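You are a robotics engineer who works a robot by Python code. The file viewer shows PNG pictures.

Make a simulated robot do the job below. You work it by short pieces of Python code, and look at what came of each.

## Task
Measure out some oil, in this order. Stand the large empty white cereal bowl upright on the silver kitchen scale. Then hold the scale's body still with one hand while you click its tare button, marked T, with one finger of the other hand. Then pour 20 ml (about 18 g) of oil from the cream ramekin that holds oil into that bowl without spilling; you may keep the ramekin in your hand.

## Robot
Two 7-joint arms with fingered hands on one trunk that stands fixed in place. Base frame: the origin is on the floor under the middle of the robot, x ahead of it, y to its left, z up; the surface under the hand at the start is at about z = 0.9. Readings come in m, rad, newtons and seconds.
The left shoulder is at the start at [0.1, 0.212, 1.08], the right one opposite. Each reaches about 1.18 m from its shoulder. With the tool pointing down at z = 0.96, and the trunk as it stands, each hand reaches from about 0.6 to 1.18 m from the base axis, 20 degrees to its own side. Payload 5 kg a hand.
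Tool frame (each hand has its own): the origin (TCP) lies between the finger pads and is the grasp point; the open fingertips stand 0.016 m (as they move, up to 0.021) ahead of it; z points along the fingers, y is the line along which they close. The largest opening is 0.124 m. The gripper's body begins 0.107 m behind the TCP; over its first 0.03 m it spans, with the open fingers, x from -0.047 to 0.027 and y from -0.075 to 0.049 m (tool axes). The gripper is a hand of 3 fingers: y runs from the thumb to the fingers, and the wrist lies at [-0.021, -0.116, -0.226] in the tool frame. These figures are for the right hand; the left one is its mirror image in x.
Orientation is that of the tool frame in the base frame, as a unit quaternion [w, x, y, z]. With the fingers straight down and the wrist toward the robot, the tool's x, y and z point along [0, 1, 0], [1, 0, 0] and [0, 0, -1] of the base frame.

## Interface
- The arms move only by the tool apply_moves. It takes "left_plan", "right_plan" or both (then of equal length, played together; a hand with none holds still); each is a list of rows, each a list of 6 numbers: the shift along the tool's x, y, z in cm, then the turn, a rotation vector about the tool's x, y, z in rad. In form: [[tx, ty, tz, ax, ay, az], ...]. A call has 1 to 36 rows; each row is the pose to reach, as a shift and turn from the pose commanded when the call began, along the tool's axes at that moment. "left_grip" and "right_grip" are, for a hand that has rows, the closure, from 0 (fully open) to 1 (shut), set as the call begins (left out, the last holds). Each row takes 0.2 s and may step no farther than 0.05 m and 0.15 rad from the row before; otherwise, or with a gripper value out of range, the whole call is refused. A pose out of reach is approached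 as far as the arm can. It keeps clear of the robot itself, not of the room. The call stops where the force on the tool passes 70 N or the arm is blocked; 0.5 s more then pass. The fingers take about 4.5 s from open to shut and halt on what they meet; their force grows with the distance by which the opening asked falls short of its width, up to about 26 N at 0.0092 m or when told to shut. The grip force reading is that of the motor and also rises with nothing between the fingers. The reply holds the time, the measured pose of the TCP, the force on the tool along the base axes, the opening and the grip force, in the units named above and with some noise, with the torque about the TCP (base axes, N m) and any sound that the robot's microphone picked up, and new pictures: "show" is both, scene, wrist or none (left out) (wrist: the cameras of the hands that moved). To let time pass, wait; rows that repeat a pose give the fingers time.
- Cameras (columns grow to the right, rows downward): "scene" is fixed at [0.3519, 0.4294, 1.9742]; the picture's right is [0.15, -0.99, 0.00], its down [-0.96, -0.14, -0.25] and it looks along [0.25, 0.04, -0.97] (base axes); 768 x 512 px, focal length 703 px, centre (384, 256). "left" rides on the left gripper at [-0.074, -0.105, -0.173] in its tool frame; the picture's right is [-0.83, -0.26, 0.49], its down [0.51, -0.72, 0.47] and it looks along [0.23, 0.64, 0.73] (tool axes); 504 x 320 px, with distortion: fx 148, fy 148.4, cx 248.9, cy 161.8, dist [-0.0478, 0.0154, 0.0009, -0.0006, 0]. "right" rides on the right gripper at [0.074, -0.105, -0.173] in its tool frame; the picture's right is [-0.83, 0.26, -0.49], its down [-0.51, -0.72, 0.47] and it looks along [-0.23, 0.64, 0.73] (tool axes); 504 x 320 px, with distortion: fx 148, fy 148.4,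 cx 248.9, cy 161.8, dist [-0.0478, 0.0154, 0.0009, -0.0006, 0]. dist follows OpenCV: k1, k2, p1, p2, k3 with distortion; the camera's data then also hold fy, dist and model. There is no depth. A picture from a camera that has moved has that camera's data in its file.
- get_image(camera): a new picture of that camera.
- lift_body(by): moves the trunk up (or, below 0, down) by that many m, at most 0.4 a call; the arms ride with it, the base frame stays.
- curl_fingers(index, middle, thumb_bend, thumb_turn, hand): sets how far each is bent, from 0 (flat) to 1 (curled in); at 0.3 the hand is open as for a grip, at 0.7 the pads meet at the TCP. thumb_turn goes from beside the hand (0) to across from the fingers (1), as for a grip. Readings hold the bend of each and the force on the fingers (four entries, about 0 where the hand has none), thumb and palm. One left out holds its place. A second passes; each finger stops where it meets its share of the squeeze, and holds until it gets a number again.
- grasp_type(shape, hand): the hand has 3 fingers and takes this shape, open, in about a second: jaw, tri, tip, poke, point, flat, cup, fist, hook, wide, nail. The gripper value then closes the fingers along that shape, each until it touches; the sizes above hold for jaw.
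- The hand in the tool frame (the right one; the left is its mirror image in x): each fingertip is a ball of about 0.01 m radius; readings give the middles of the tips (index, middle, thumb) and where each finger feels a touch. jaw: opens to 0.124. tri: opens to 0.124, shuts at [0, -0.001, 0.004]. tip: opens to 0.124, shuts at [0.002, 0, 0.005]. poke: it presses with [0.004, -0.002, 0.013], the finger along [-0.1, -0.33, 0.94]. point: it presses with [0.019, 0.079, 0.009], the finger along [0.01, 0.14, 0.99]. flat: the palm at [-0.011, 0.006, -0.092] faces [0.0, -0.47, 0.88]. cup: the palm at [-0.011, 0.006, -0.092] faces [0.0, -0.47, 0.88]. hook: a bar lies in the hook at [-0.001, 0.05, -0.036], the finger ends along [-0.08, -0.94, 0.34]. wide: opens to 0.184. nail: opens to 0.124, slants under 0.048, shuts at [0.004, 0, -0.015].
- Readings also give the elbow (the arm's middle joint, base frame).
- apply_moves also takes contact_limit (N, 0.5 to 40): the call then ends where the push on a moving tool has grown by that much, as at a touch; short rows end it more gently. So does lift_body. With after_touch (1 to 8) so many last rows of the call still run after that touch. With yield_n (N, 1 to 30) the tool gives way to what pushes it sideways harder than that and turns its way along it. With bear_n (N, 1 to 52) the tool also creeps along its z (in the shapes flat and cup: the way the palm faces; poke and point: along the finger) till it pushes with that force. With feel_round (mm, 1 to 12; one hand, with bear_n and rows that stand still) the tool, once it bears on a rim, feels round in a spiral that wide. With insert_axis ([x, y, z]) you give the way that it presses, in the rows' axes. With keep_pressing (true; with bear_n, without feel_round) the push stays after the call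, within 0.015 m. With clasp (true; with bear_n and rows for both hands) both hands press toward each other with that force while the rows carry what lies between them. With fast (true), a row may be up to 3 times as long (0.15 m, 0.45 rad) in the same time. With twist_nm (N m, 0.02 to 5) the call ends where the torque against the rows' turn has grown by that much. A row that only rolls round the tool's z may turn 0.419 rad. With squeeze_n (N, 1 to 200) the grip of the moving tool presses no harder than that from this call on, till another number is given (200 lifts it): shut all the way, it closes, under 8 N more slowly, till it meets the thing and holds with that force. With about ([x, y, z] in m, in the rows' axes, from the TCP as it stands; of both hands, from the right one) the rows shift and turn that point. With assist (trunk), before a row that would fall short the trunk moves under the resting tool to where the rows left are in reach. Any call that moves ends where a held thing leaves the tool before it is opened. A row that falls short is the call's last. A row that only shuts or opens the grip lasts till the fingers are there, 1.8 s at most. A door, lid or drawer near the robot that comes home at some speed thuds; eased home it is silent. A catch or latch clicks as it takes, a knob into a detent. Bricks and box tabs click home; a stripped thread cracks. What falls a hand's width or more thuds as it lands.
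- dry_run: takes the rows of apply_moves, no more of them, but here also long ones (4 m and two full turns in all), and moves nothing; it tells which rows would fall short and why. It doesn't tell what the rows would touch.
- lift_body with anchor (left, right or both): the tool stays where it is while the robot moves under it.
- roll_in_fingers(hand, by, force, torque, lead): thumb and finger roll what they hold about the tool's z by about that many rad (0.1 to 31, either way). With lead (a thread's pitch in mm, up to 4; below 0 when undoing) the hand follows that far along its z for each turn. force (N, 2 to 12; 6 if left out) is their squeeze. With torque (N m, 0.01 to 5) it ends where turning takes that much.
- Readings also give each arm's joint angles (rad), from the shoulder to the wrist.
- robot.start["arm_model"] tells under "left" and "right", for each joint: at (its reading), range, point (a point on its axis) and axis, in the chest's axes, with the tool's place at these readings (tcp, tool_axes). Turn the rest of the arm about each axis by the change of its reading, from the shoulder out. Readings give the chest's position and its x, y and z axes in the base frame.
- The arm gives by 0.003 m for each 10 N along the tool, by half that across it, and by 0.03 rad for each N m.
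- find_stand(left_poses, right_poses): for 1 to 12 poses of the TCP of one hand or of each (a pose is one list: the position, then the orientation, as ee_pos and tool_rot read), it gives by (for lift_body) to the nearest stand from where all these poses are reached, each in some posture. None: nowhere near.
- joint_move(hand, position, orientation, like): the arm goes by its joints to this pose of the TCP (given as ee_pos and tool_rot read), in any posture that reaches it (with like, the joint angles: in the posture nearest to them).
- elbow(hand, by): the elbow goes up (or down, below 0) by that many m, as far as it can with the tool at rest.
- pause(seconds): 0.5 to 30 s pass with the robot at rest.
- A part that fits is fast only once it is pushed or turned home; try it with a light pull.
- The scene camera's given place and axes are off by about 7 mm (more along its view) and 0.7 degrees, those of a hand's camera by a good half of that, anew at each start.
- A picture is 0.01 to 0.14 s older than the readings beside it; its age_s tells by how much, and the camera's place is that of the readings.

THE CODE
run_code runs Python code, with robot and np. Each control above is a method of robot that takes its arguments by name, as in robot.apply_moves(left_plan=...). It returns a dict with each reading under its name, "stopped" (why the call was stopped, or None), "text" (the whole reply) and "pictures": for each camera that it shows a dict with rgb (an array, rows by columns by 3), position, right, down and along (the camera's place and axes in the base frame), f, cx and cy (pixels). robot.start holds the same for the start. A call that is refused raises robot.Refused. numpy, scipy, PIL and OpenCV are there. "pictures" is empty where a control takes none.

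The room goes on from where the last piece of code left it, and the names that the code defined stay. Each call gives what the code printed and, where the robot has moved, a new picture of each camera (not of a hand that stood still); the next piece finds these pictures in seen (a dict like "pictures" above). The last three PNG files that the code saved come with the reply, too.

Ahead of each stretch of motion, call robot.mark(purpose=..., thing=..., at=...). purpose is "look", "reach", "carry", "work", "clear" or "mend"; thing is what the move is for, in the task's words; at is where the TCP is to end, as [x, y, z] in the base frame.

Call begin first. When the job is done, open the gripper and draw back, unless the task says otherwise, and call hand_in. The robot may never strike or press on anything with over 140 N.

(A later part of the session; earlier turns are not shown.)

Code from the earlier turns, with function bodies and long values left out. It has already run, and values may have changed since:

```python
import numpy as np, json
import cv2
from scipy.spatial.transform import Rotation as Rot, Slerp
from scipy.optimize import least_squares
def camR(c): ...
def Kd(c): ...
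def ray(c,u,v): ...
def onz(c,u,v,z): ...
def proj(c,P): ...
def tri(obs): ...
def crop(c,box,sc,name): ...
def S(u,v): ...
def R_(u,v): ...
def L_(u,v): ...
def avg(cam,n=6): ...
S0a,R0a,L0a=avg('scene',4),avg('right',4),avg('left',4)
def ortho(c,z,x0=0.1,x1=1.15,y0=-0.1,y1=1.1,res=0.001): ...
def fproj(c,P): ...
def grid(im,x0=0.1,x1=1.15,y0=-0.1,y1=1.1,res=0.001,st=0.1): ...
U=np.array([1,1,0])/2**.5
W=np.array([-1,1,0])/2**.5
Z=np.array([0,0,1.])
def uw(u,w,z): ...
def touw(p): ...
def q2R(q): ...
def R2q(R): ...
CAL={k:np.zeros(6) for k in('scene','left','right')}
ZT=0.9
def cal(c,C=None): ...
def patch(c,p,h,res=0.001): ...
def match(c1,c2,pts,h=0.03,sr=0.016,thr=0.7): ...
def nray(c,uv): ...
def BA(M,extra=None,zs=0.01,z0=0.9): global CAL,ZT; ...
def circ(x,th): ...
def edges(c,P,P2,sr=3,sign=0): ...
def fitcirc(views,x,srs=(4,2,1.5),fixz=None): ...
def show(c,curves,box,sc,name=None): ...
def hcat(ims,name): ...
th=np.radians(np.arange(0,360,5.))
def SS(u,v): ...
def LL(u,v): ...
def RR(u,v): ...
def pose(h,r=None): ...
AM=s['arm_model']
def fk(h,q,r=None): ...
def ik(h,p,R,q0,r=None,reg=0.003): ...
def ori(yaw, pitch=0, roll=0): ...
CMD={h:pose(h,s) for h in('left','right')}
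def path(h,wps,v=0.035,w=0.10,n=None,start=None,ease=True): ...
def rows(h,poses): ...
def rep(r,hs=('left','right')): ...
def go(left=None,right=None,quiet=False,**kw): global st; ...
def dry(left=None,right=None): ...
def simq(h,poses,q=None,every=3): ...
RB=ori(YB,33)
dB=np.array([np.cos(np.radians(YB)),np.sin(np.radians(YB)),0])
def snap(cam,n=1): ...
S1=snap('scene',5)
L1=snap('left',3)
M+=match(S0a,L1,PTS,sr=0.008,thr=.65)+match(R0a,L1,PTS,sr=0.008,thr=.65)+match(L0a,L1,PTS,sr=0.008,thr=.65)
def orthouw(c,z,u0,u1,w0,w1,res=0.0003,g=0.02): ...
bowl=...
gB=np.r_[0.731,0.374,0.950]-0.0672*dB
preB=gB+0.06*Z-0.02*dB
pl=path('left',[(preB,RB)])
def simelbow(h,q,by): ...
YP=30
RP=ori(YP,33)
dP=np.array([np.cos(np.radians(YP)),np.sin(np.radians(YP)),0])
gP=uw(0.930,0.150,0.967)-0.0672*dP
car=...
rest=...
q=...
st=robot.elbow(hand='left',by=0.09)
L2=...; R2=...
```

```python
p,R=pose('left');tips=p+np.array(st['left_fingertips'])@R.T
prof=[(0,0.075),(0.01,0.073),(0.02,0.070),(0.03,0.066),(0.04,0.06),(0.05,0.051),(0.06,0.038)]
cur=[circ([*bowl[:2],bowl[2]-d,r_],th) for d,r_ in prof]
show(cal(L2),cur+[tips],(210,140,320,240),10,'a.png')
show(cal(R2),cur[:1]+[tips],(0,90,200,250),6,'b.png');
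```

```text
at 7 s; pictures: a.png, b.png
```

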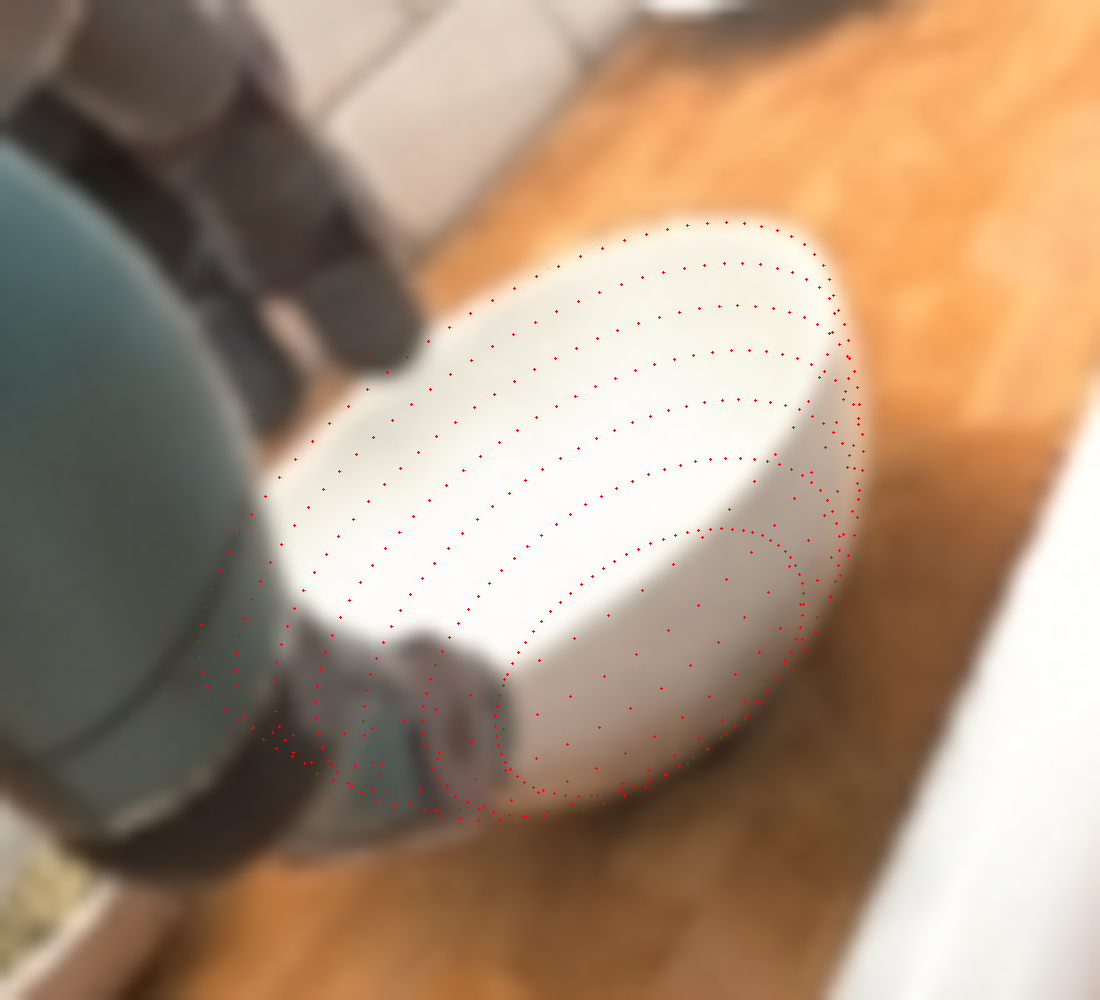

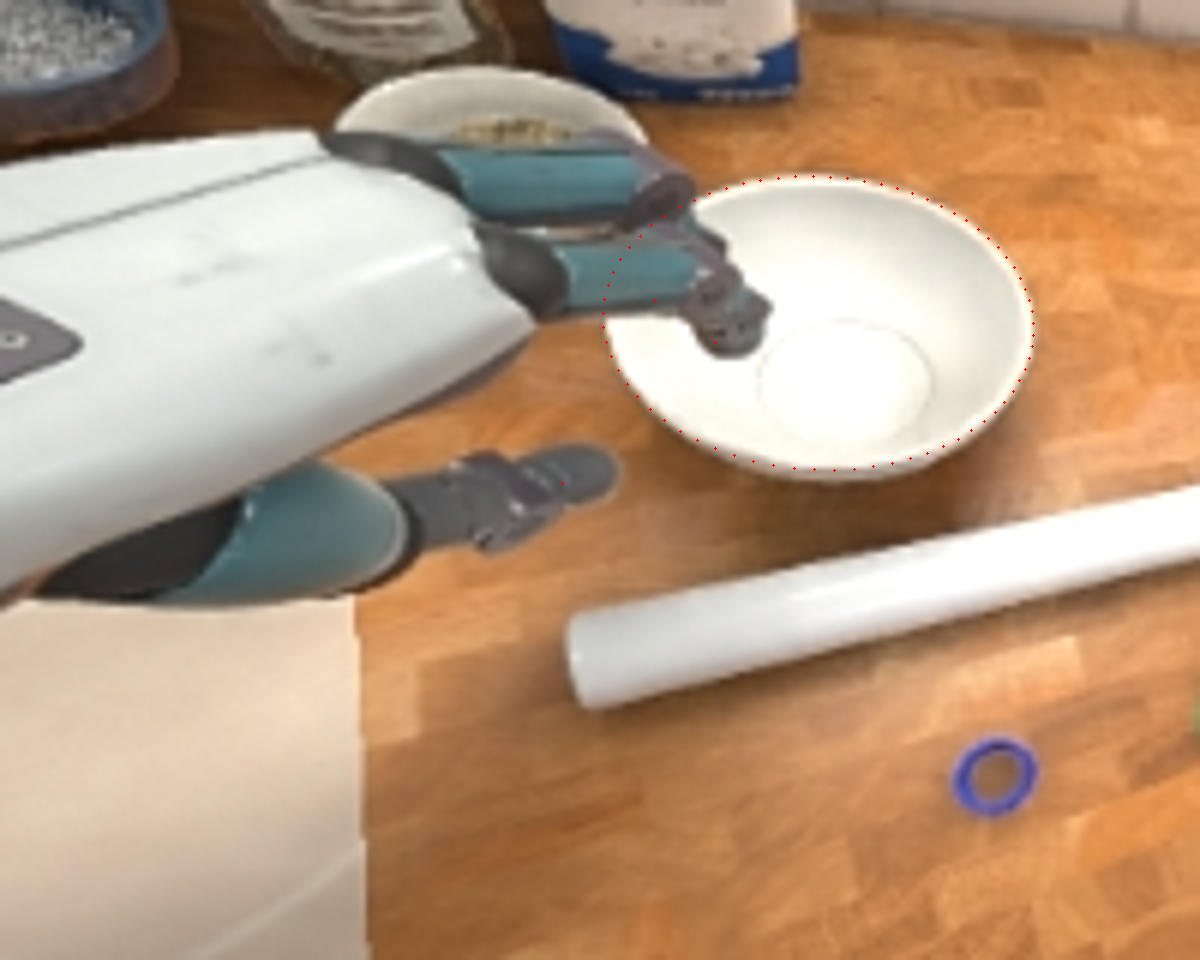

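```python
gB=np.r_[0.7315,0.374,0.950]-0.068*dB
r=go(path('left',[(gB,RB)],v=0.02),left_grip=0.7)
if not r['stopped'] and np.linalg.norm(r['left_force'])<3:
    r=go([(gB,RB)],left_grip=1.0)
```

```text
t 8.7 stopped None
  > left joints allow a turn about the tool's z of: [0.349, -1.92]
left uw [ 0.7387 -0.2     0.9507] err mm [0.7 0.7 0.7] deg 0.22 F [-0.3, -1.0, -0.7] T [0.03, 0.04, 0.01] w 0.0355 gf 0.1 ff [0.0, 0.0, 0.0, 0.0, 0.0, 0.0] 
   elbow [0.0976, 0.6927, 1.0758] q [-0.88, 1.487, 1.511, 2.395, 0.532, -0.728, 1.148] tips [[-0.0079, 0.0286, 0.0053], [0.0154, 0.028, 0.0051], [-0.0003, -0.0302, 0.0048]] {"left joints allow a turn about the tool's z of": [0.349, -1.92]}
t 10.8 stopped None
  > left joints allow a turn about the tool's z of: [0.349, -1.92]
left uw [ 0.7382 -0.2003  0.9508] err mm [0.2 0.4 0.8] deg 0.17 F [1.3, -0.8, 0.1] T [-0.08, -0.07, -0.05] w 0.0054 gf 26.1 ff [14.8, 5.8, 0.0, 0.1, 20.9, 0.0] 
   elbow [0.0976, 0.6927, 1.0758] q [-0.88, 1.485, 1.511, 2.396, 0.531, -0.726, 1.15] tips [[-0.0035, 0.005, 0.0031], [0.0166, 0.0082, 0.0035], [0.0015, -0.0189, 0.0038]] {'left_mean force': [0.24, -0.01, 0.12], 'left_touch': [[-0.0054, -0.0007, 0.0029], [0.0171, 0.0011, 0.0014], [0.0013, -0.012, -0.0002]], "left joints allow a turn about the tool's z of": [0.349, -1.92]}
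at 11 s; pictures: scene, left
```

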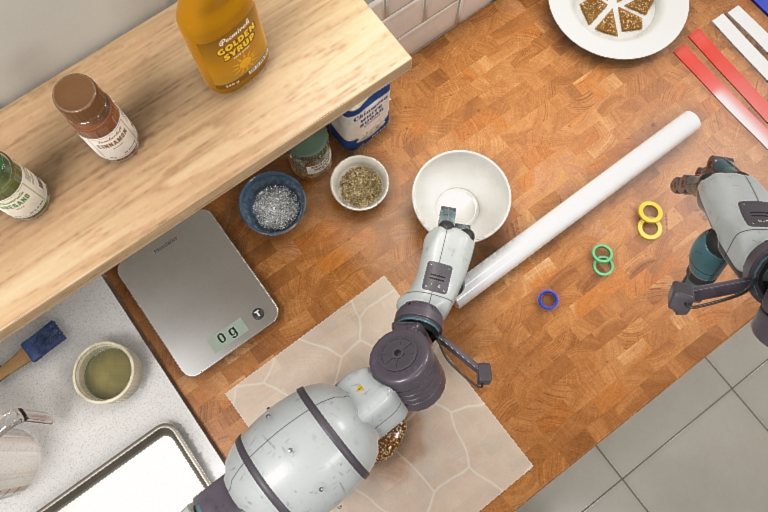

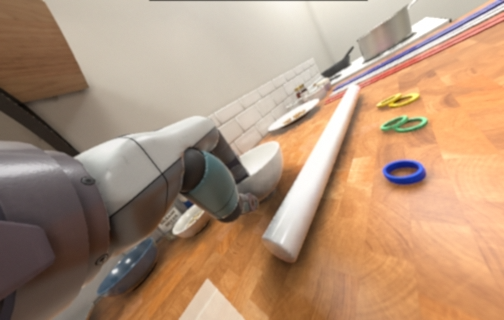

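```python
robot.mark(purpose='carry',thing='large white cereal bowl',at=gP.tolist())
up=gB+0.085*Z+0.03*W+0.005*U
r=go(path('left',[(gB+0.04*Z+0.002*W,RB),(up,RB)],v=0.016))
S3,R3,L3=snap('scene',2),snap('right',2),snap('left',2)
x=np.r_[np.r_[0.732,0.374,0.97]+up-gB,0.075]
def around(c,p,h): u,v=fproj(c,p)[0].round().astype(int);return (u-h,v-h,u+h,v+h)
hcat([show(cal(c),[circ(x,th)],around(cal(c),x[:3],h),sc) for c,h,sc in((S3,70,4),(R3,70,4),(L3,50,6))],'a.png')
```

```text
t 12.9 stopped None
  > left joints allow a turn about the tool's z of: [3.84, -2.094]
left uw [ 0.7434 -0.1709  1.0355] err mm [ 0.4 -0.2  0.5] deg 0.28 F [-0.8, -0.1, -3.7] T [0.07, 0.18, -0.01] w 0.0023 gf 26.6 ff [16.7, 9.4, 0.0, 0.0, 28.5, 0.1] 
   elbow [0.0704, 0.6903, 1.0774] q [-0.745, 1.433, 1.625, 2.377, 0.899, -0.791, 0.885] tips [[-0.0093, 0.002, 0.0046], [0.0153, 0.0074, 0.0053], [0.0013, -0.0171, 0.0029]] {'left_touch': [[-0.0114, 0.0045, -0.0193], [0.0165, 0.0006, 0.0022], [-0.0006, -0.0113, 0.0009]], "left joints allow a turn about the tool's z of": [3.84, -2.094]}
at 13 s; pictures: scene, left, a.png
```

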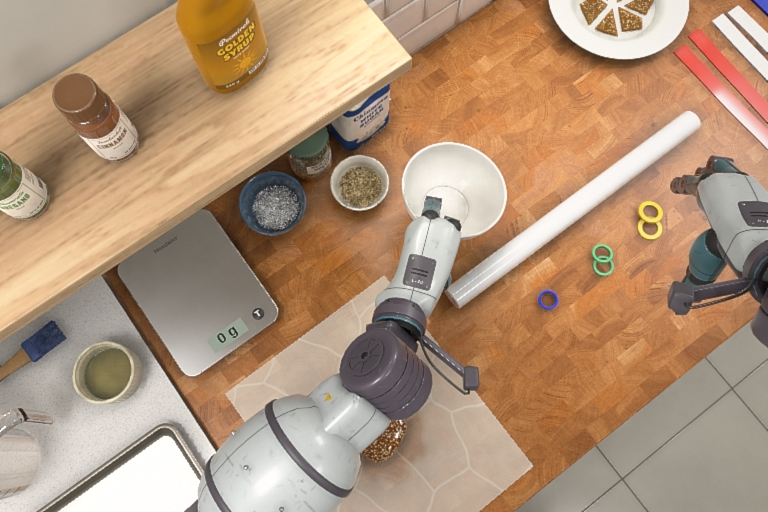

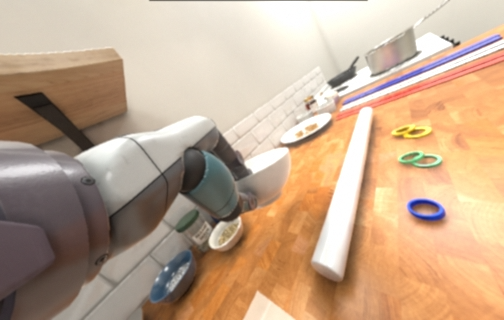

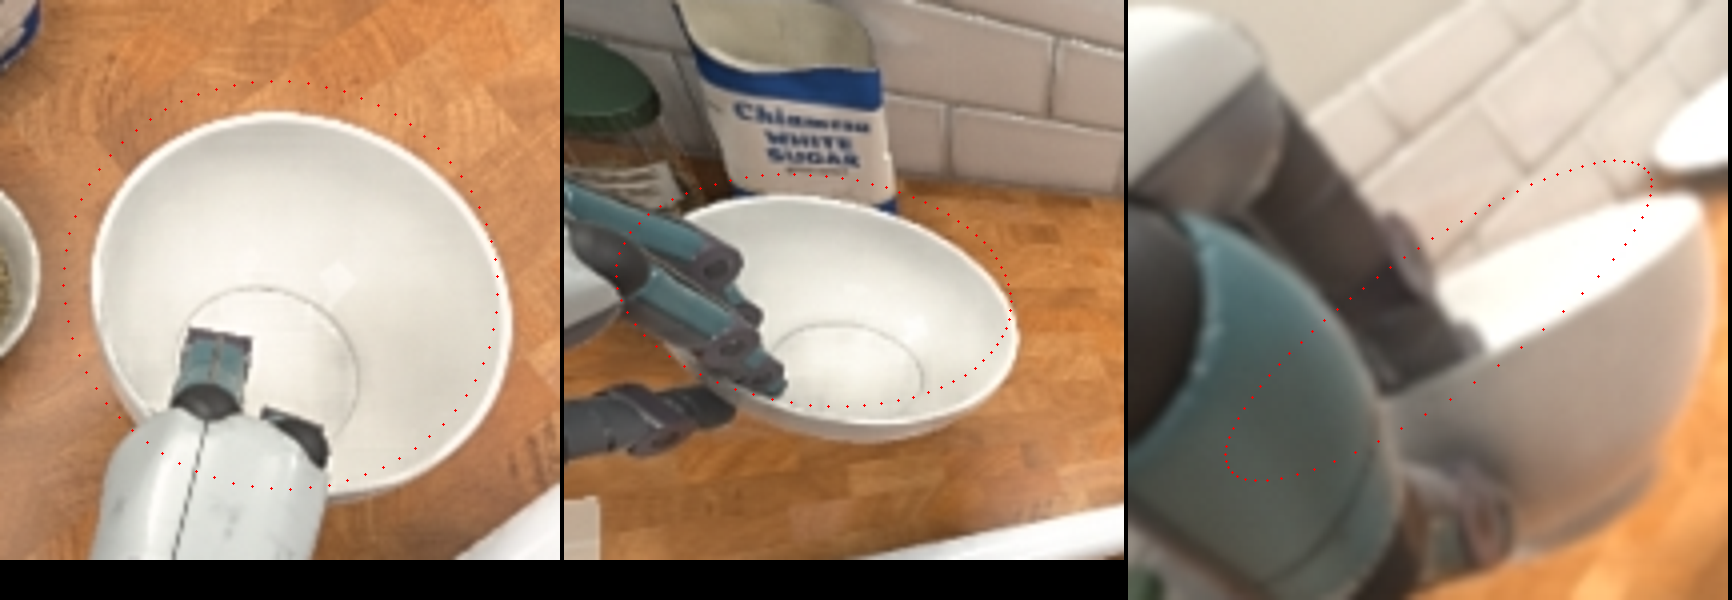

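```python
def circ3(x,th,r_):
    Q=Rot.from_rotvec([x[3],x[4],0]).as_matrix()
    return x[:3]+r_*(np.outer(np.cos(th),Q@U)+np.outer(np.sin(th),Q@W))
thf=np.radians(np.arange(0,360,0.5))
def fitpts(obs,x0,r_):
    def f(x):
        e=[]
        for c,pts in obs:
            uv=fproj(c,circ3(x,thf,r_));t=np.roll(uv,-1,0)-uv;t/=np.linalg.norm(t,axis=1,keepdims=True)
            for p_ in pts:
                k=np.linalg.norm(uv-p_,axis=1).argmin();d=uv[k]-p_;e.append(d[0]*t[k,1]-d[1]*t[k,0])
        return e
    o=least_squares(f,x0,x_scale=[.001]*3+[.01]*2,loss='soft_l1',f_scale=.5);print(o.x,np.round(o.fun,1));return o.x
def pk(c,h,sc,off,pts): b=around(cal(c),x[:3],h);return (cal(c),(np.array(pts,float)-[off,0]+.5)/sc-.5+b[:2])
obs=[pk(S3,70,4,0,[(92,280),(130,178),(200,125),(280,112),(400,146),(480,224),(512,320),(480,425),(400,480)]),
     pk(R3,70,4,564,[(690,212),(780,196),(880,212),(970,260),(1019,335),(970,406),(860,424)]),
     pk(L3,50,6,1128,[(1450,278),(1540,230),(1660,198),(1702,215),(1600,298),(1500,348)])]
xb=fitpts(obs,np.r_[x[:3]+[0,-0.005,-0.015],0,0.2],0.075)
nb=Rot.from_rotvec([xb[3],xb[4],0]).apply(Z);print('tilt',np.degrees(np.hypot(xb[3],xb[4])))
p,R=pose('left');cb_t=R.T@(xb[:3]-p);nb_t=R.T@nb;print(cb_t,nb_t)
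hcat([show(cal(c),[circ3(xb,th,.075)],around(cal(c),x[:3],h),sc) for c,h,sc in((S3,70,4),(R3,70,4),(L3,50,6))],'a.png')
```

```text
code16:10: RuntimeWarning: invalid value encountered in divide
  uv=fproj(c,circ3(x,thf,r_));t=np.roll(uv,-1,0)-uv;t/=np.linalg.norm(t,axis=1,keepdims=True)
[0.712  0.3894 1.048  0.1141 0.1589] [-0.1 -0.2  0.5  0.2 -0.2 -0.7 -0.4  0.  -0.5 -0.6 -0.3 -0.2 -0.5  0.1  0.2  0.2  0.6  1.5  0.1  0.1  0.2 -0.7]
tilt 11.206058193229623
[-0.0097  0.0626  0.0258] [-0.1037  0.674  -0.7314]
at 13 s; pictures: a.png
```

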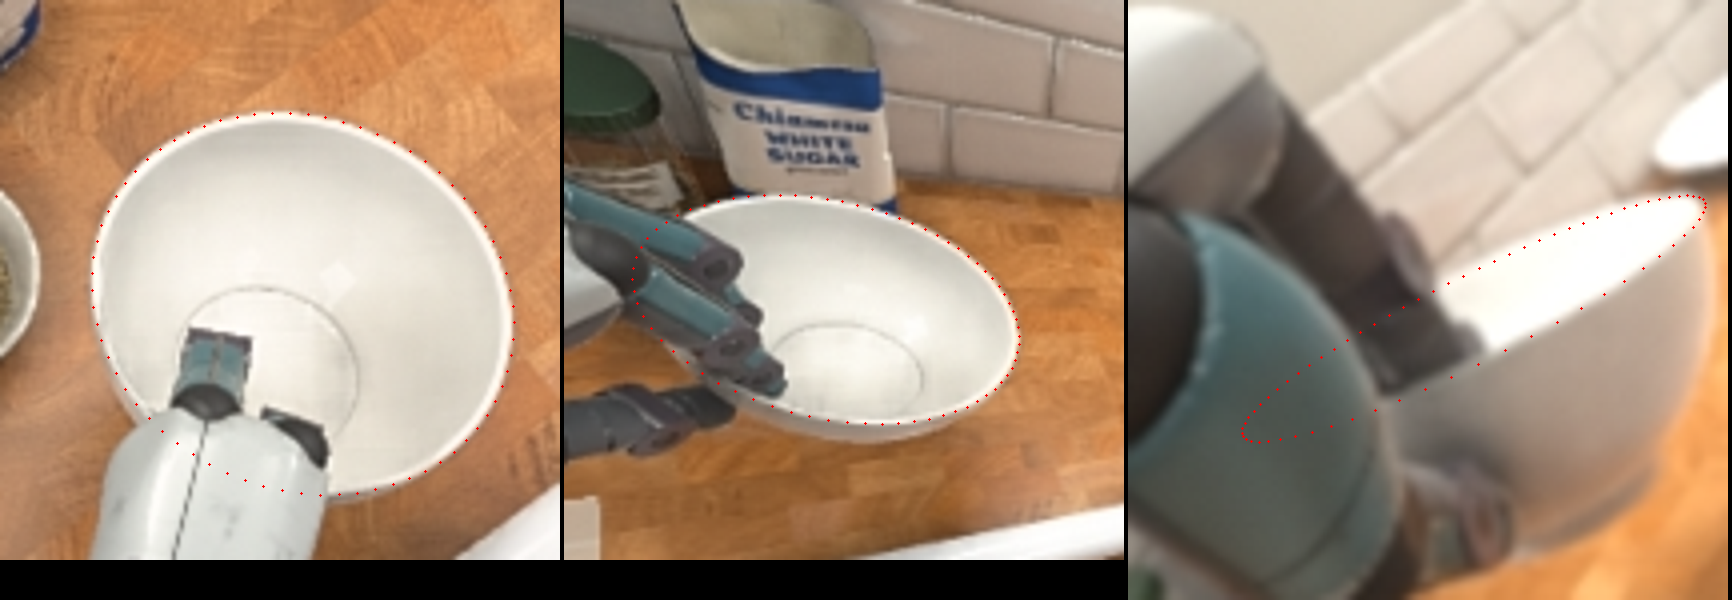

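```python
def level(R,n_t):
    n=R@n_t;ax=np.cross(n,Z);return Rot.from_rotvec(ax/np.linalg.norm(ax)*np.arccos(n@Z)).as_matrix()@R
BC=uw(0.930,0.150,0.917+0.069)
RP=level(ori(28,33),nb_t);gP=BC-RP@cb_t
car=path('left',[(uw(0.79,-0.02,1.05),level(ori(5,33),nb_t)),(uw(0.845,0.13,1.03),level(ori(22,33),nb_t)),(gP+0.022*Z,RP)],v=0.028)
print(touw(gP),len(car));simq('left',car+[(gP,RP)]);dry(car+[(gP,RP)])
```

```text
[0.8716 0.1759 0.9616] 16
0 0.0 [-0.74  1.41  1.62  2.38  0.89 -0.78  0.88] elbow [0.5298 0.4456 1.0726] wrist [0.6184 0.0205 1.1605]
3 0.0 [-0.73  1.23  1.61  2.38  0.89 -0.67  0.87] elbow [0.4625 0.4923 1.0548] wrist [0.6225 0.0906 1.1512]
6 0.0 [-0.71  1.07  1.58  2.35  0.89 -0.54  0.85] elbow [0.3925 0.5245 1.0353] wrist [0.6287 0.1632 1.1346]
9 0.0 [-0.71  0.96  1.59  2.31  0.86 -0.55  0.84] elbow [0.3442 0.5392 1.0259] wrist [0.6317 0.2179 1.1277]
12 0.0 [-0.67  0.9   1.54  2.26  0.77 -0.57  0.88] elbow [0.3173 0.5433 1.0083] wrist [0.6416 0.2589 1.1093]
15 0.0 [-0.6   0.87  1.41  2.22  0.63 -0.56  0.92] elbow [0.3087 0.5399 0.9802] wrist [0.6537 0.2764 1.0683]
16 0.0 [-0.56  0.85  1.35  2.21  0.58 -0.54  0.93] elbow [0.3048 0.5377 0.9674] wrist [0.6537 0.2764 1.0463]
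every row is in reach
left fingertips at the last pose, as now bent (base frame): [[0.499, 0.735, 0.962], [0.492, 0.758, 0.962], [0.482, 0.736, 0.949]]
at 13 s; pictures: scene
```

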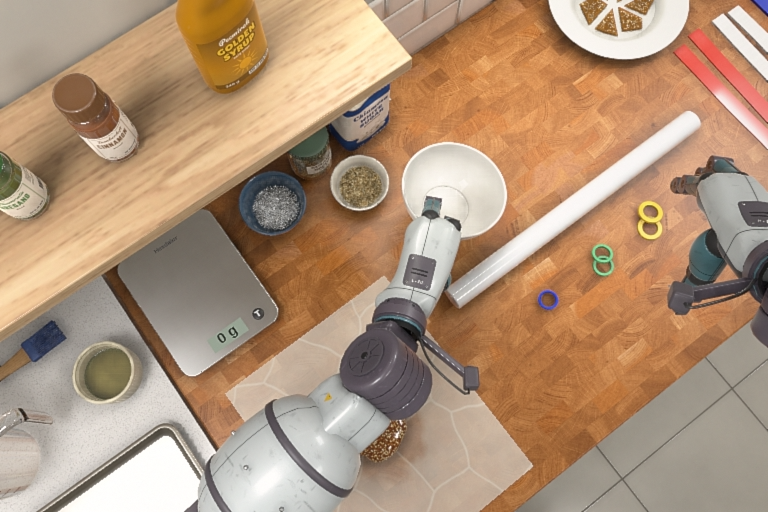

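```python
for by in(0.02,0.03,0.04):
    q=simelbow('left',np.array(st['left_joint angles']),by);print(by,q);simq('left',car+[(gP,RP)],q,every=8)
```

```text
0.02 [-1.0348  1.4252  1.8911  2.377   0.8842 -0.7564  0.9249]
0 0.0 [-1.03  1.4   1.89  2.38  0.88 -0.74  0.93] elbow [0.5258 0.4487 1.0944] wrist [0.6184 0.0205 1.1605]
8 0.0 [-0.94  0.98  1.71  2.33  0.76 -0.45  1.03] elbow [0.3503 0.5405 1.0844] wrist [0.63   0.2002 1.1312]
16 0.0 [-0.72  0.87  1.41  2.21  0.46 -0.49  1.13] elbow [0.3042 0.5466 1.0135] wrist [0.6538 0.2764 1.0463]
0.03 [-1.1519  1.4183  1.9976  2.377   0.8767 -0.741   0.9435]
0 0.0 [-1.15  1.39  1.99  2.38  0.87 -0.72  0.95] elbow [0.5239 0.4496 1.1041] wrist [0.6184 0.0205 1.1605]
8 0.0 [-1.01  0.98  1.75  2.33  0.7  -0.42  1.11] elbow [0.3479 0.5406 1.1031] wrist [0.63   0.2002 1.1312]
16 0.0 [-0.77  0.88  1.43  2.21  0.41 -0.47  1.2 ] elbow [0.3045 0.5484 1.0295] wrist [0.6538 0.2764 1.0463]
0.04 [-1.1519  1.4182  1.9975  2.377   0.8767 -0.7409  0.9435]
0 0.0 [-1.15  1.39  1.99  2.38  0.87 -0.72  0.95] elbow [0.5239 0.4496 1.1041] wrist [0.6184 0.0205 1.1605]
8 0.0 [-1.01  0.98  1.75  2.33  0.7  -0.42  1.11] elbow [0.3479 0.5406 1.1031] wrist [0.63   0.2002 1.1312]
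16 0.0 [-0.77  0.88  1.43  2.21  0.41 -0.47  1.2 ] elbow [0.3045 0.5484 1.0295] wrist [0.6538 0.2764 1.0463]
at 13 s; pictures: none, as the robot has not moved
```

```python
robot.mark(purpose='carry',thing='large white cereal bowl',at=gP.tolist())
st=robot.elbow(hand='left',by=0.027);rep(st,['left'])
if not st['stopped'] and st['left_elbow'][2]>1.09 and st['left_grasp_force']>10:
    r=go(car)
    S4,R4,L4=snap('scene',2),snap('right',1),snap('left',2)
    p,R=pose('left');n=R@nb_t;x=np.r_[p+R@cb_t,-n[1],n[0]]
    hcat([show(cal(c),[circ3(x,th,.075)],around(cal(c),x[:3],h),sc) for c,h,sc in((S4,100,4),(L4,66,6))],'a.png')
```

```text
t 14.4 stopped None
left uw [ 0.743  -0.1713  1.0358] err mm [ 0.  -0.6  0.8] deg 0.11 F [-0.2, 0.6, -3.7] T [0.06, 0.18, 0.03] w 0.0024 gf 25.9 ff [17.2, 9.8, 0.1, 0.0, 28.9, 0.0] 
   elbow [0.0661, 0.6915, 1.0981] q [-1.101, 1.421, 1.95, 2.377, 0.876, -0.747, 0.935] tips [[-0.009, 0.0031, 0.0043], [0.0161, 0.0063, 0.0042], [0.0, -0.0175, 0.0031]] {'left_touch': [[-0.0118, 0.0054, -0.0191], [0.0183, 0.0011, 0.0018], [-0.0005, -0.0114, 0.0005]]}
t 18.1 stopped None
  > left joints allow a turn about the tool's z of: [0.349, -2.269]
left uw [0.8707 0.1764 0.9847] err mm [-0.8  0.4  1.1] deg 0.37 F [-0.7, 0.5, -2.7] T [-0.08, 0.25, 0.0] w 0.0023 gf 25.8 ff [17.7, 8.7, 0.0, 0.0, 29.3, 0.0] 
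   elbow [-0.1698, 0.6011, 1.0014] q [-0.653, 0.873, 1.428, 2.217, 0.585, -0.539, 0.997] tips [[-0.009, 0.0031, 0.0043], [0.0161, 0.0063, 0.0042], [0.0, -0.0175, 0.0031]] {'left_touch': [[-0.0105, -0.0032, 0.0012], [0.0182, 0.0004, 0.0015], [0.0005, -0.0115, 0.0006]], "left joints allow a turn about the tool's z of": [0.349, -2.269]}
at 18 s; pictures: scene, left, a.png
```

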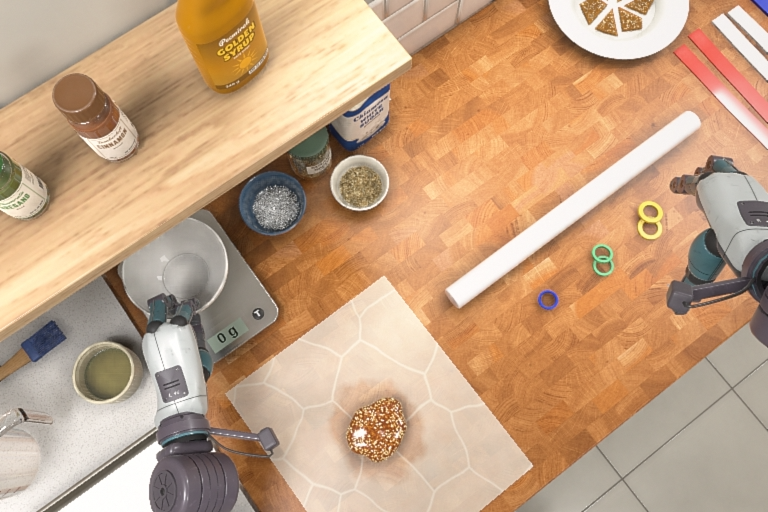

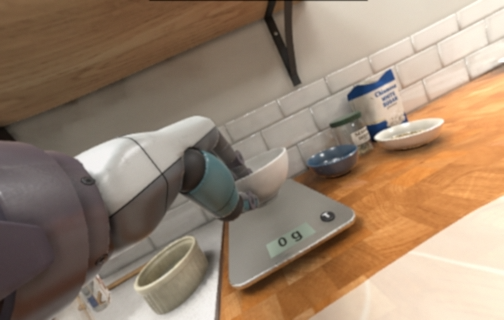

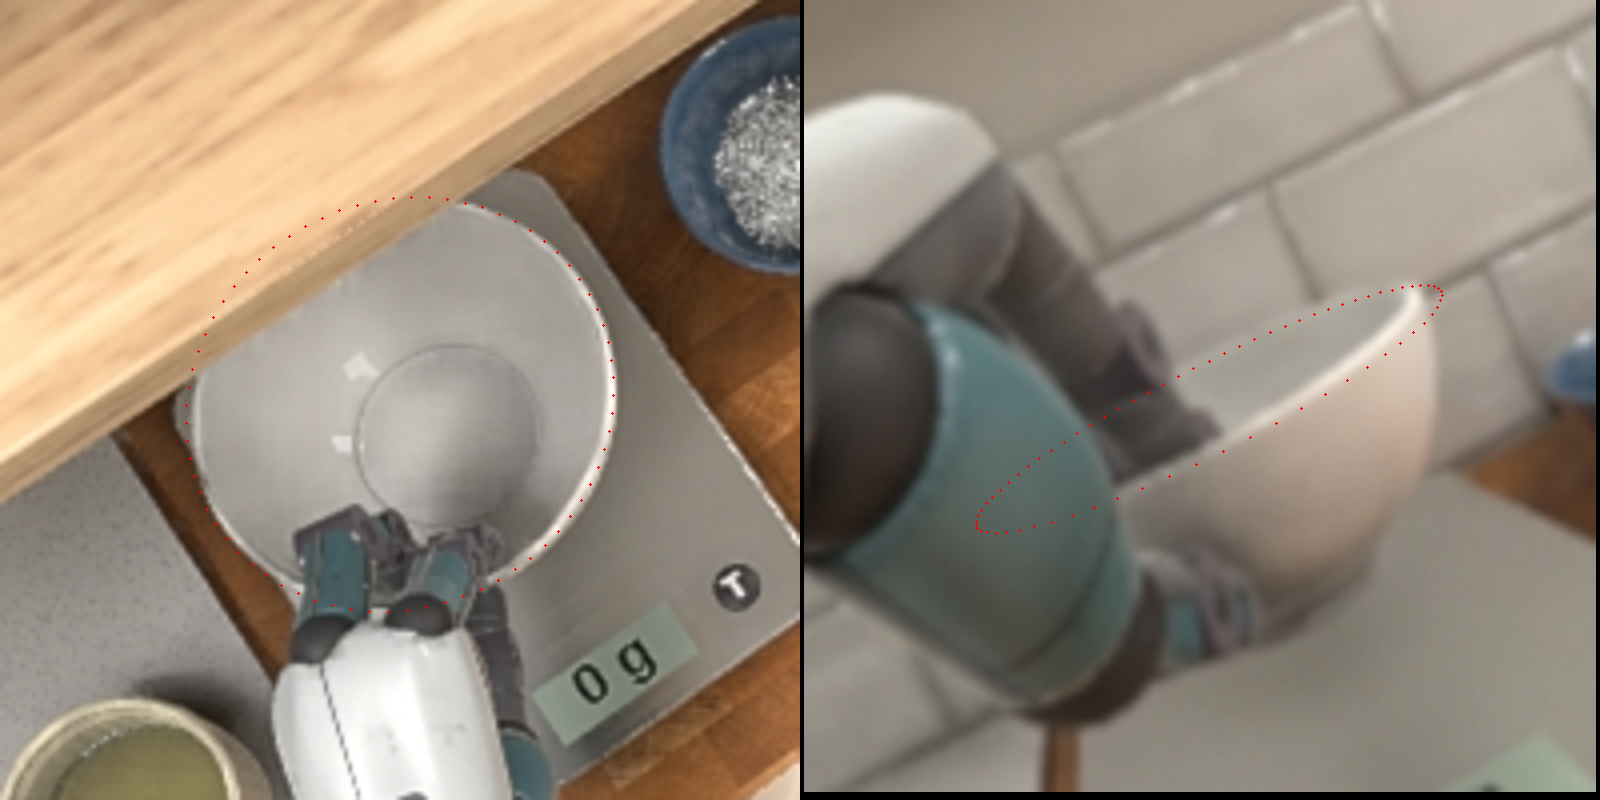

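```python
crop(L4,(220,190,370,300),10,'a.png');crop(S1,(195,295,285,360),16,'b.png');crop(L4,(70,220,230,320),9,'c.png')
PT2=[uw(u,w,ZT) for u in np.arange(0.55,0.99,0.03) for w in np.arange(-0.45,0.24,0.03)]
for Lx in(L2,L3,L4):
    c=cal(Lx);pts=[p for p in PT2 if np.linalg.norm((p-c['position'])[:2])<1.7*(c['position'][2]-0.9)]
    m=match(S1 if Lx is not L4 else S4,Lx,pts,h=0.022,sr=0.014,thr=.65);print(len(pts),len(m),np.median([k[6] for k in m],0) if m else None);M+=m
```

```text
212 22 [ 0.0049 -0.0036  0.    ]
273 24 [ 0.0059 -0.0041  0.    ]
117 8 [0.0054 0.0043 0.    ]
at 18 s; pictures: a.png, b.png, c.png
```

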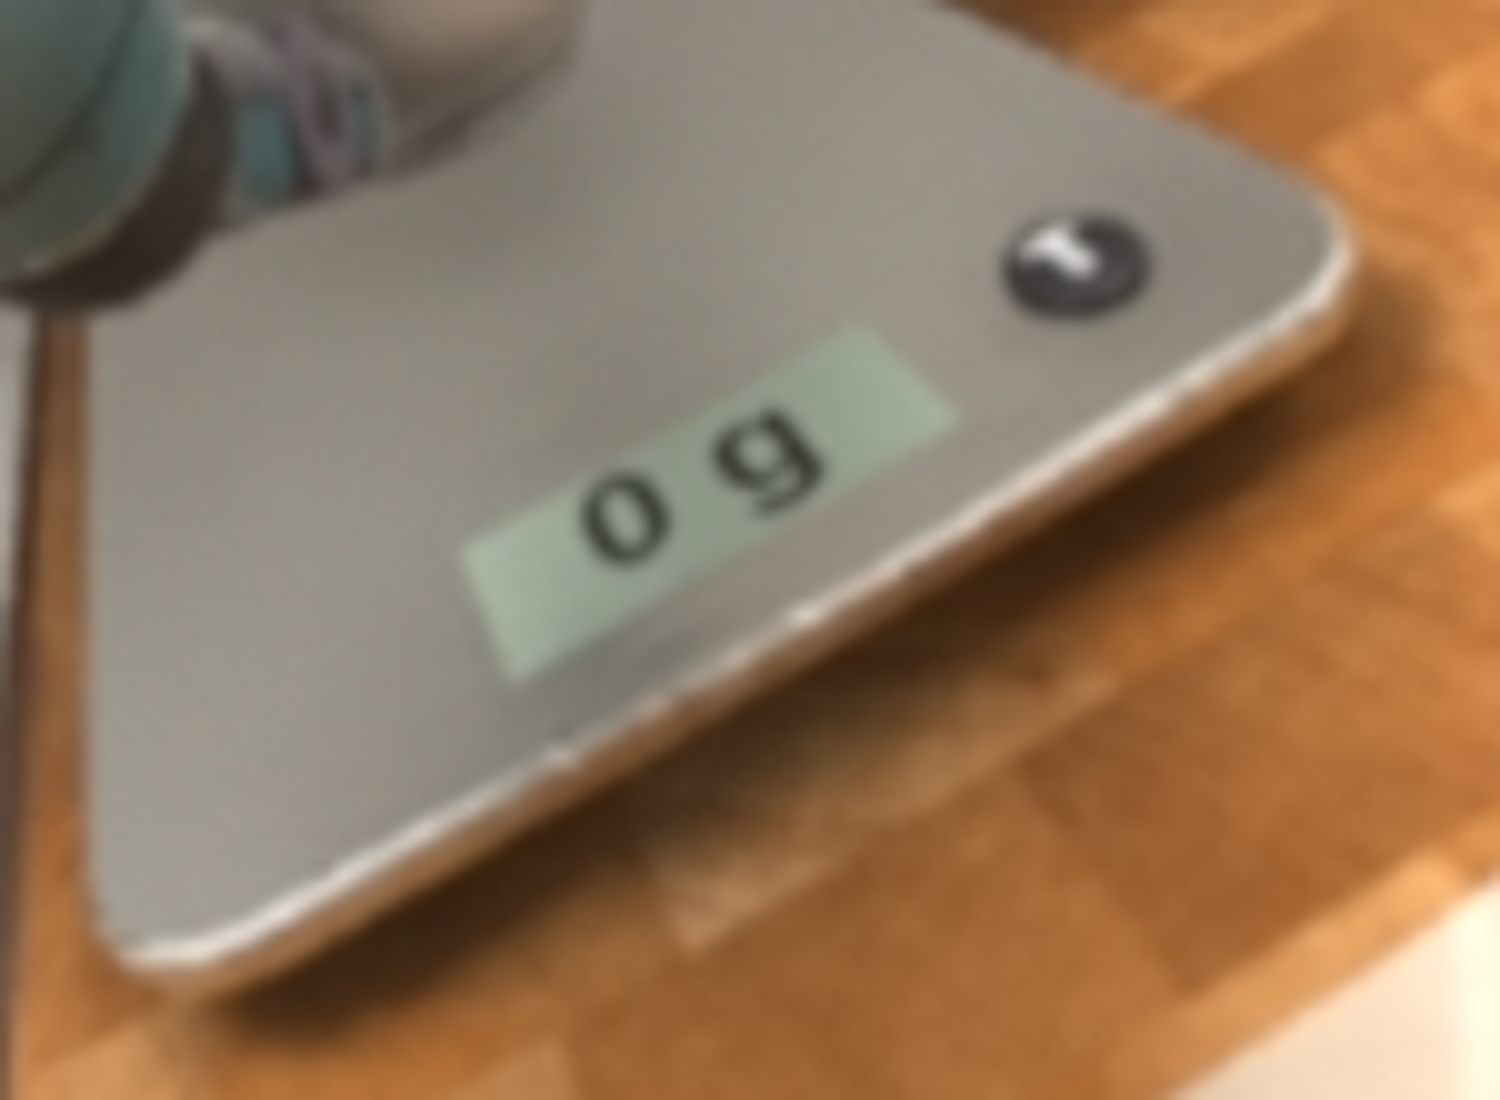

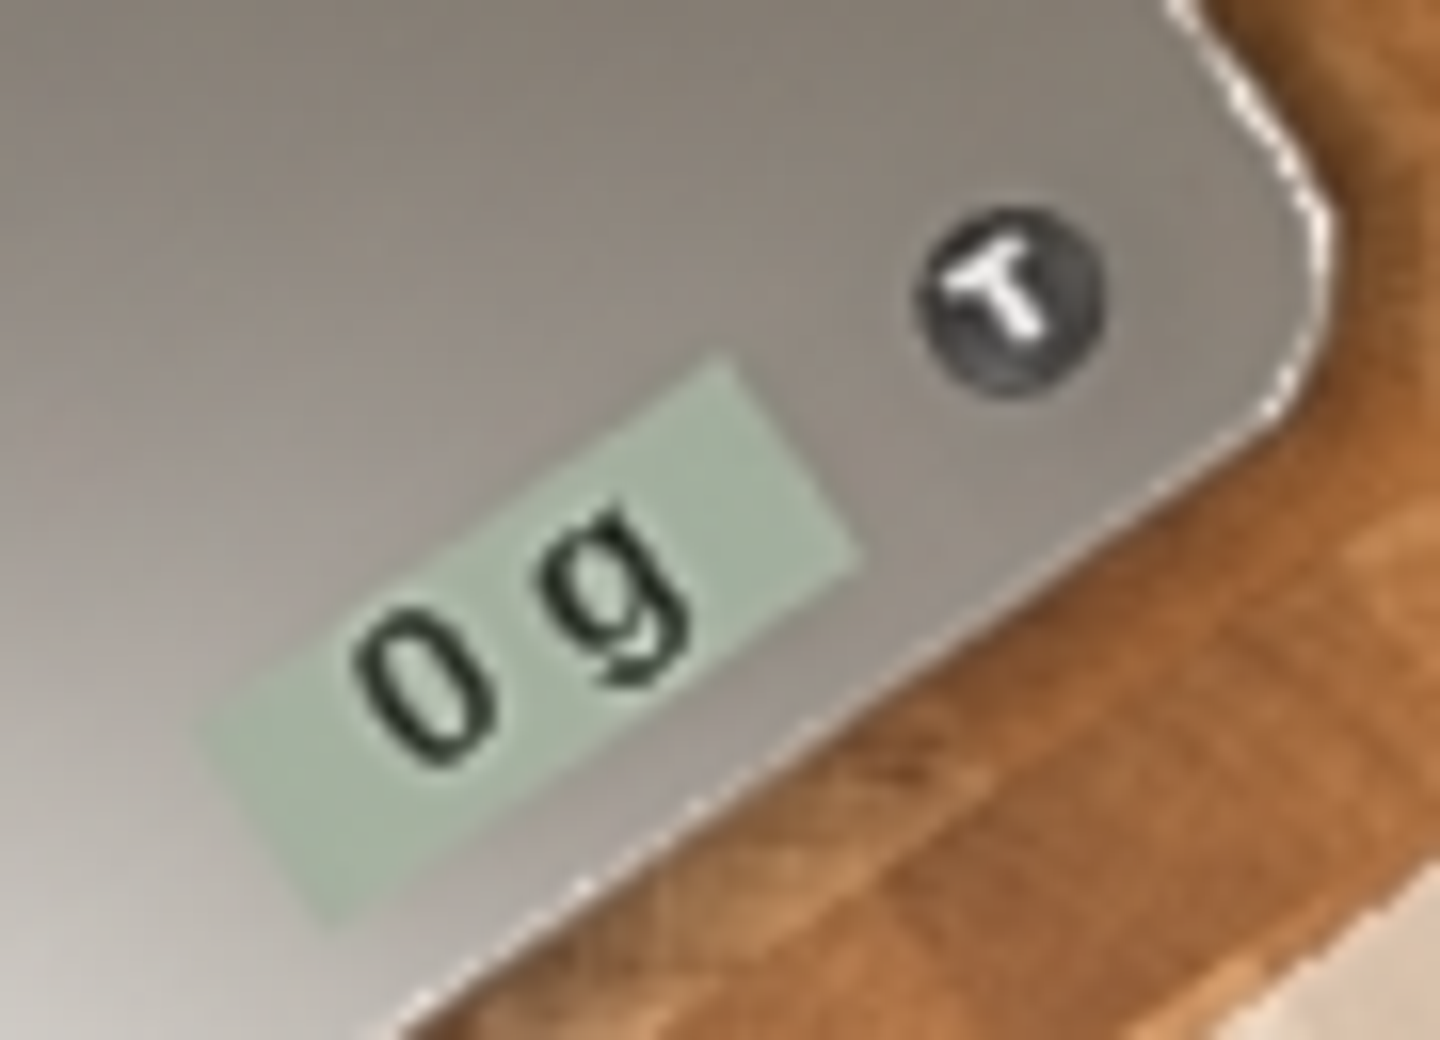

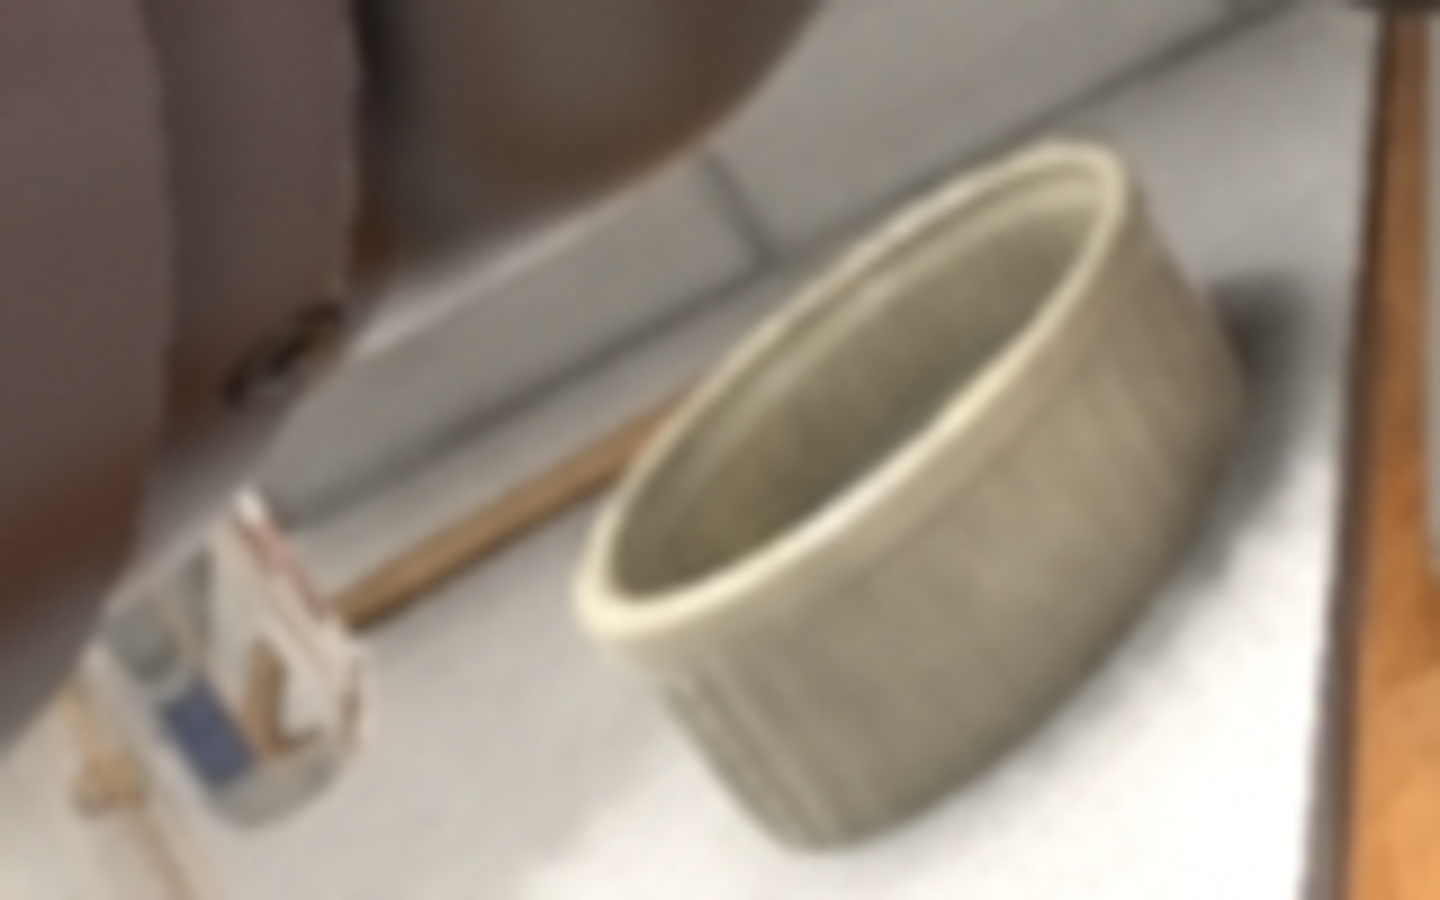

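```python
DV={}
def cal(c,C=None,D=None):
    x=(C or CAL)[c['cam']]+(DV if D is None else D).get(id(c),0);R=camR(c);u_,_,vt=np.linalg.svd(R);R=u_@vt
    d=dict(c);d['position']=c['position']+R@x[:3];R=R@cv2.Rodrigues(x[3:])[0]
    d['right'],d['down'],d['along']=R.T;return d
def cp(box,sc,pts): return (np.array(pts,float)+.5)/sc-.5+box
LM={}
for n,a,b in zip(('d1','d2','d3','d4','T'),cp((220,190),10,[(456,551),(864,319),(963,412),(513,690),(1067,251)]),cp((195,295),16,[(187,722),(722,346),(866,558),(330,936),(1005,295)])):
    LM[n]=[(L4,a),(S1,b)]
LM['T']+=[(L1,cp((145,235),10,(770,632))),(L0a,cp((190,160),9,(637,409)))]
def BA2(zs=0.003,z0=0.9,fix={}):
    global CAL,ZT,DV,LP
    groups={}
    for m in M: g=groups.setdefault((id(m[0]),id(m[2])),[m[0],m[2],[],[]]);g[2].append(nray(m[0],m[1]));g[3].append(nray(m[2],m[3]))
    for g in groups.values(): g[2]=np.array(g[2]);g[3]=np.array(g[3])
    views={id(c):c for g in groups.values() for c in g[:2]};views.update({id(c):c for o in LM.values() for c,_ in o})
    hv=[k for k,c in views.items() if c['cam']!='scene'];ln=list(LM)
    P0=np.array([tri([(cal(c),*uv) for c,uv in LM[n]])[0] for n in ln])
    def hit(c,N,z):
        r=N@camR(c).T;return c['position']+r*((z-c['position'][2])/r[:,2])[:,None]
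    sig=np.r_[[.005,.005,.008],[.008]*3,[.0025]*3,[.0045]*3,[.0025]*3,[.0045]*3,zs,([.0007]*3+[.002]*3)*len(hv)];k=len(sig)
    def un(x): return dict(scene=x[:6],left=x[6:12],right=x[12:18]),z0+x[18],{v:x[19+6*i:25+6*i] for i,v in enumerate(hv)},P0+x[k:].reshape(-1,3)
    def f(x,raw=False):
        C,z,D,P=un(x);cc={i:cal(c,C,D) for i,c in views.items()}
        es=[(hit(cc[id(a)],N1,z)-hit(cc[id(b)],N2,z))[:,:2] for a,b,N1,N2 in groups.values()]
        wt=np.concatenate([np.full(len(e),min(1.5,(40/len(e))**.5)) for e in es])[:,None];e=np.concatenate(es)
        e2=np.concatenate([fproj(cc[id(c)],P[i])[0]-uv for i,n in enumerate(ln) for c,uv in LM[n]])
        if raw: return es,e2
        n=np.linalg.norm(e,axis=1,keepdims=True)/0.001+1e-9
        e=e/0.001*np.sqrt(np.log1p(n**2))/n*wt
        return np.r_[e.ravel(),e2/0.3,x[:k]/sig,[(P[ln.index(n)][2]-v)/0.0007 for n,v in fix.items()]]
    x0=np.zeros(k+P0.size);x0[:18]=np.r_[CAL['scene'],CAL['left'],CAL['right']]
    x=least_squares(f,x0,x_scale=np.r_[sig,[.001]*P0.size],max_nfev=40).x;CAL,ZT,DV,P=un(x);LP=dict(zip(ln,P))
    es,e2=f(x,True);print([(len(e),round(1000*np.median(np.linalg.norm(e,axis=1)),2)) for e in es],np.round(e2,1),CAL,ZT,np.array(list(DV.values())),{n:touw(p) for n,p in LP.items()},sep='\n')
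BA2()
obs=[(cal(L4),cp((70,220),9,[(590,590),(640,618),(750,565),(900,460),(1050,310),(1113,180),(1070,152),(950,203),(800,305),(660,445)])),
     (cal(S0a),cp((60,330),8,[(110,360),(150,215),(260,122),(380,97),(500,135),(570,230),(582,340),(535,465),(430,555),(310,579),(190,540),(130,460)]))]
def fitpts2(obs,x0):
    def f(x):
        e=[]
        for c,pts in obs:
            uv=fproj(c,circ(x,thf));t=np.roll(uv,-1,0)-uv;t/=np.linalg.norm(t,axis=1,keepdims=True)
            for p_ in pts:
                k=np.linalg.norm(uv-p_,axis=1).argmin();d=uv[k]-p_;e.append(d[0]*t[k,1]-d[1]*t[k,0])
        return e
    o=least_squares(lambda d:f(x0+d),np.zeros(4),x_scale=.001,loss='soft_l1',f_scale=.5);print(touw((x0+o.x)[:3]),(x0+o.x)[3],np.round(o.fun,1));return x0+o.x
ram=fitpts2(obs,np.r_[uw(.878,.322,.95),.043])
```

```text
[(118, np.float64(0.4)), (143, np.float64(0.61)), (94, np.float64(0.62)), (78, np.float64(0.69)), (82, np.float64(0.76)), (140, np.float64(0.67)), (22, np.float64(1.22)), (24, np.float64(1.44)), (8, np.float64(0.37))]
[ 0.2 -0.1 -0.2  0.1 -0.2  0.1  0.3 -0.1 -0.   0.   0.  -0.   0.  -0.  -0.   0.  -0.1  0.   0.1 -0.  -0.1 -0.1  0.2  0.2]
{'scene': array([-0.0042, -0.0001,  0.0007,  0.0062, -0.0008,  0.0007]), 'left': array([ 0.0014,  0.0001, -0.0047, -0.0028,  0.0036, -0.0005]), 'right': array([-0.0012,  0.0011,  0.0018, -0.0033, -0.003 ,  0.0037])}
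0.9023326244340114
[[-0.0001  0.0001  0.0001 -0.0007 -0.0006  0.0007]
 [ 0.0002  0.0001 -0.0001 -0.001  -0.0021 -0.0024]
 [-0.0008 -0.001   0.      0.0007  0.0001 -0.0027]
 [ 0.0001  0.0004  0.0001 -0.0002  0.0008  0.0033]
 [ 0.0004  0.0008 -0.0003 -0.0002  0.0012  0.0024]
 [ 0.0002 -0.0003 -0.0001  0.0002  0.0007 -0.0007]]
{'d1': array([0.836 , 0.1841, 0.921 ]), 'd2': array([0.8359, 0.1233, 0.9208]), 'd3': array([0.8107, 0.1238, 0.9226]), 'd4': array([0.8113, 0.184 , 0.9205]), 'T': array([0.8235, 0.0991, 0.9237])}
[0.8783 0.3254 0.9494] 0.04292721453654462 [-0.6  0.2 -0.5 -0.4 -0.3 -0.4 -0.1 -0.6 -0.2 -0.2 -0.4  0.4  0.2  0.1  0.4  0.1 -0.1  0.1  0.4  0.3  0.6 -0.1]
at 18 s; pictures: none, as the robot has not moved
```

```python
robot.mark(purpose='carry',thing='large white cereal bowl',at=gP.tolist())
st=robot.elbow(hand='left',by=0.11);rep(st,['left'])
if not st['stopped'] and st['left_grasp_force']>10:
    r=go(path('left',[(gP-0.004*Z,RP)],v=0.003,ease=False),contact_limit=2.5)
    S5=snap('scene');crop(S5,(100,190,300,390),5,'a.png')
```

```text
t 19.6 stopped None
left uw [0.8704 0.176  0.9845] err mm [-1.2  0.   0.9] deg 0.35 F [0.7, 0.1, -2.5] T [-0.08, 0.17, 0.01] w 0.0023 gf 26.0 ff [17.7, 8.9, 0.1, 0.1, 29.6, 0.0] 
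   elbow [-0.1727, 0.6063, 1.104] q [-1.011, 0.892, 1.569, 2.218, 0.262, -0.44, 1.475] tips [[-0.009, 0.0031, 0.0043], [0.0161, 0.0063, 0.0042], [0.0, -0.0175, 0.0031]] {'left_touch': [[-0.0114, 0.0053, -0.0189], [0.0183, -0.0001, 0.0009], [0.0, -0.0108, 0.0008]]}
t 21.9 stopped stopped in row 9 (left hand): the force on the tool changed by as much as was asked; the commanded pose now lies on the row's line, as far along as the tool got
  > left joints allow a turn about the tool's z of: [0.349, -2.269]
  > stopped in row 9 (left hand): the force on the tool changed by as much as was asked; the commanded pose now lies on the row's line, as far along as the tool got
left uw [0.8719 0.1756 0.9642] err mm [ 0.4 -0.4  6.6] deg 0.35 F [0.6, -1.9, -1.6] T [-0.08, 0.2, 0.0] w 0.0023 gf 25.9 ff [17.3, 8.8, 0.1, 0.0, 29.7, 0.0] 
   elbow [-0.1727, 0.6059, 1.0656] q [-0.904, 0.885, 1.497, 2.218, 0.302, -0.449, 1.377] tips [[-0.009, 0.0031, 0.0043], [0.0161, 0.0063, 0.0042], [-0.0018, -0.0174, 0.0033]] {'left_touch': [[-0.0103, -0.0027, 0.0007], [0.0178, -0.0005, 0.001], [-0.0004, -0.0111, 0.0005]], "left joints allow a turn about the tool's z of": [0.349, -2.269]}
at 22 s; pictures: scene, left, a.png
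```

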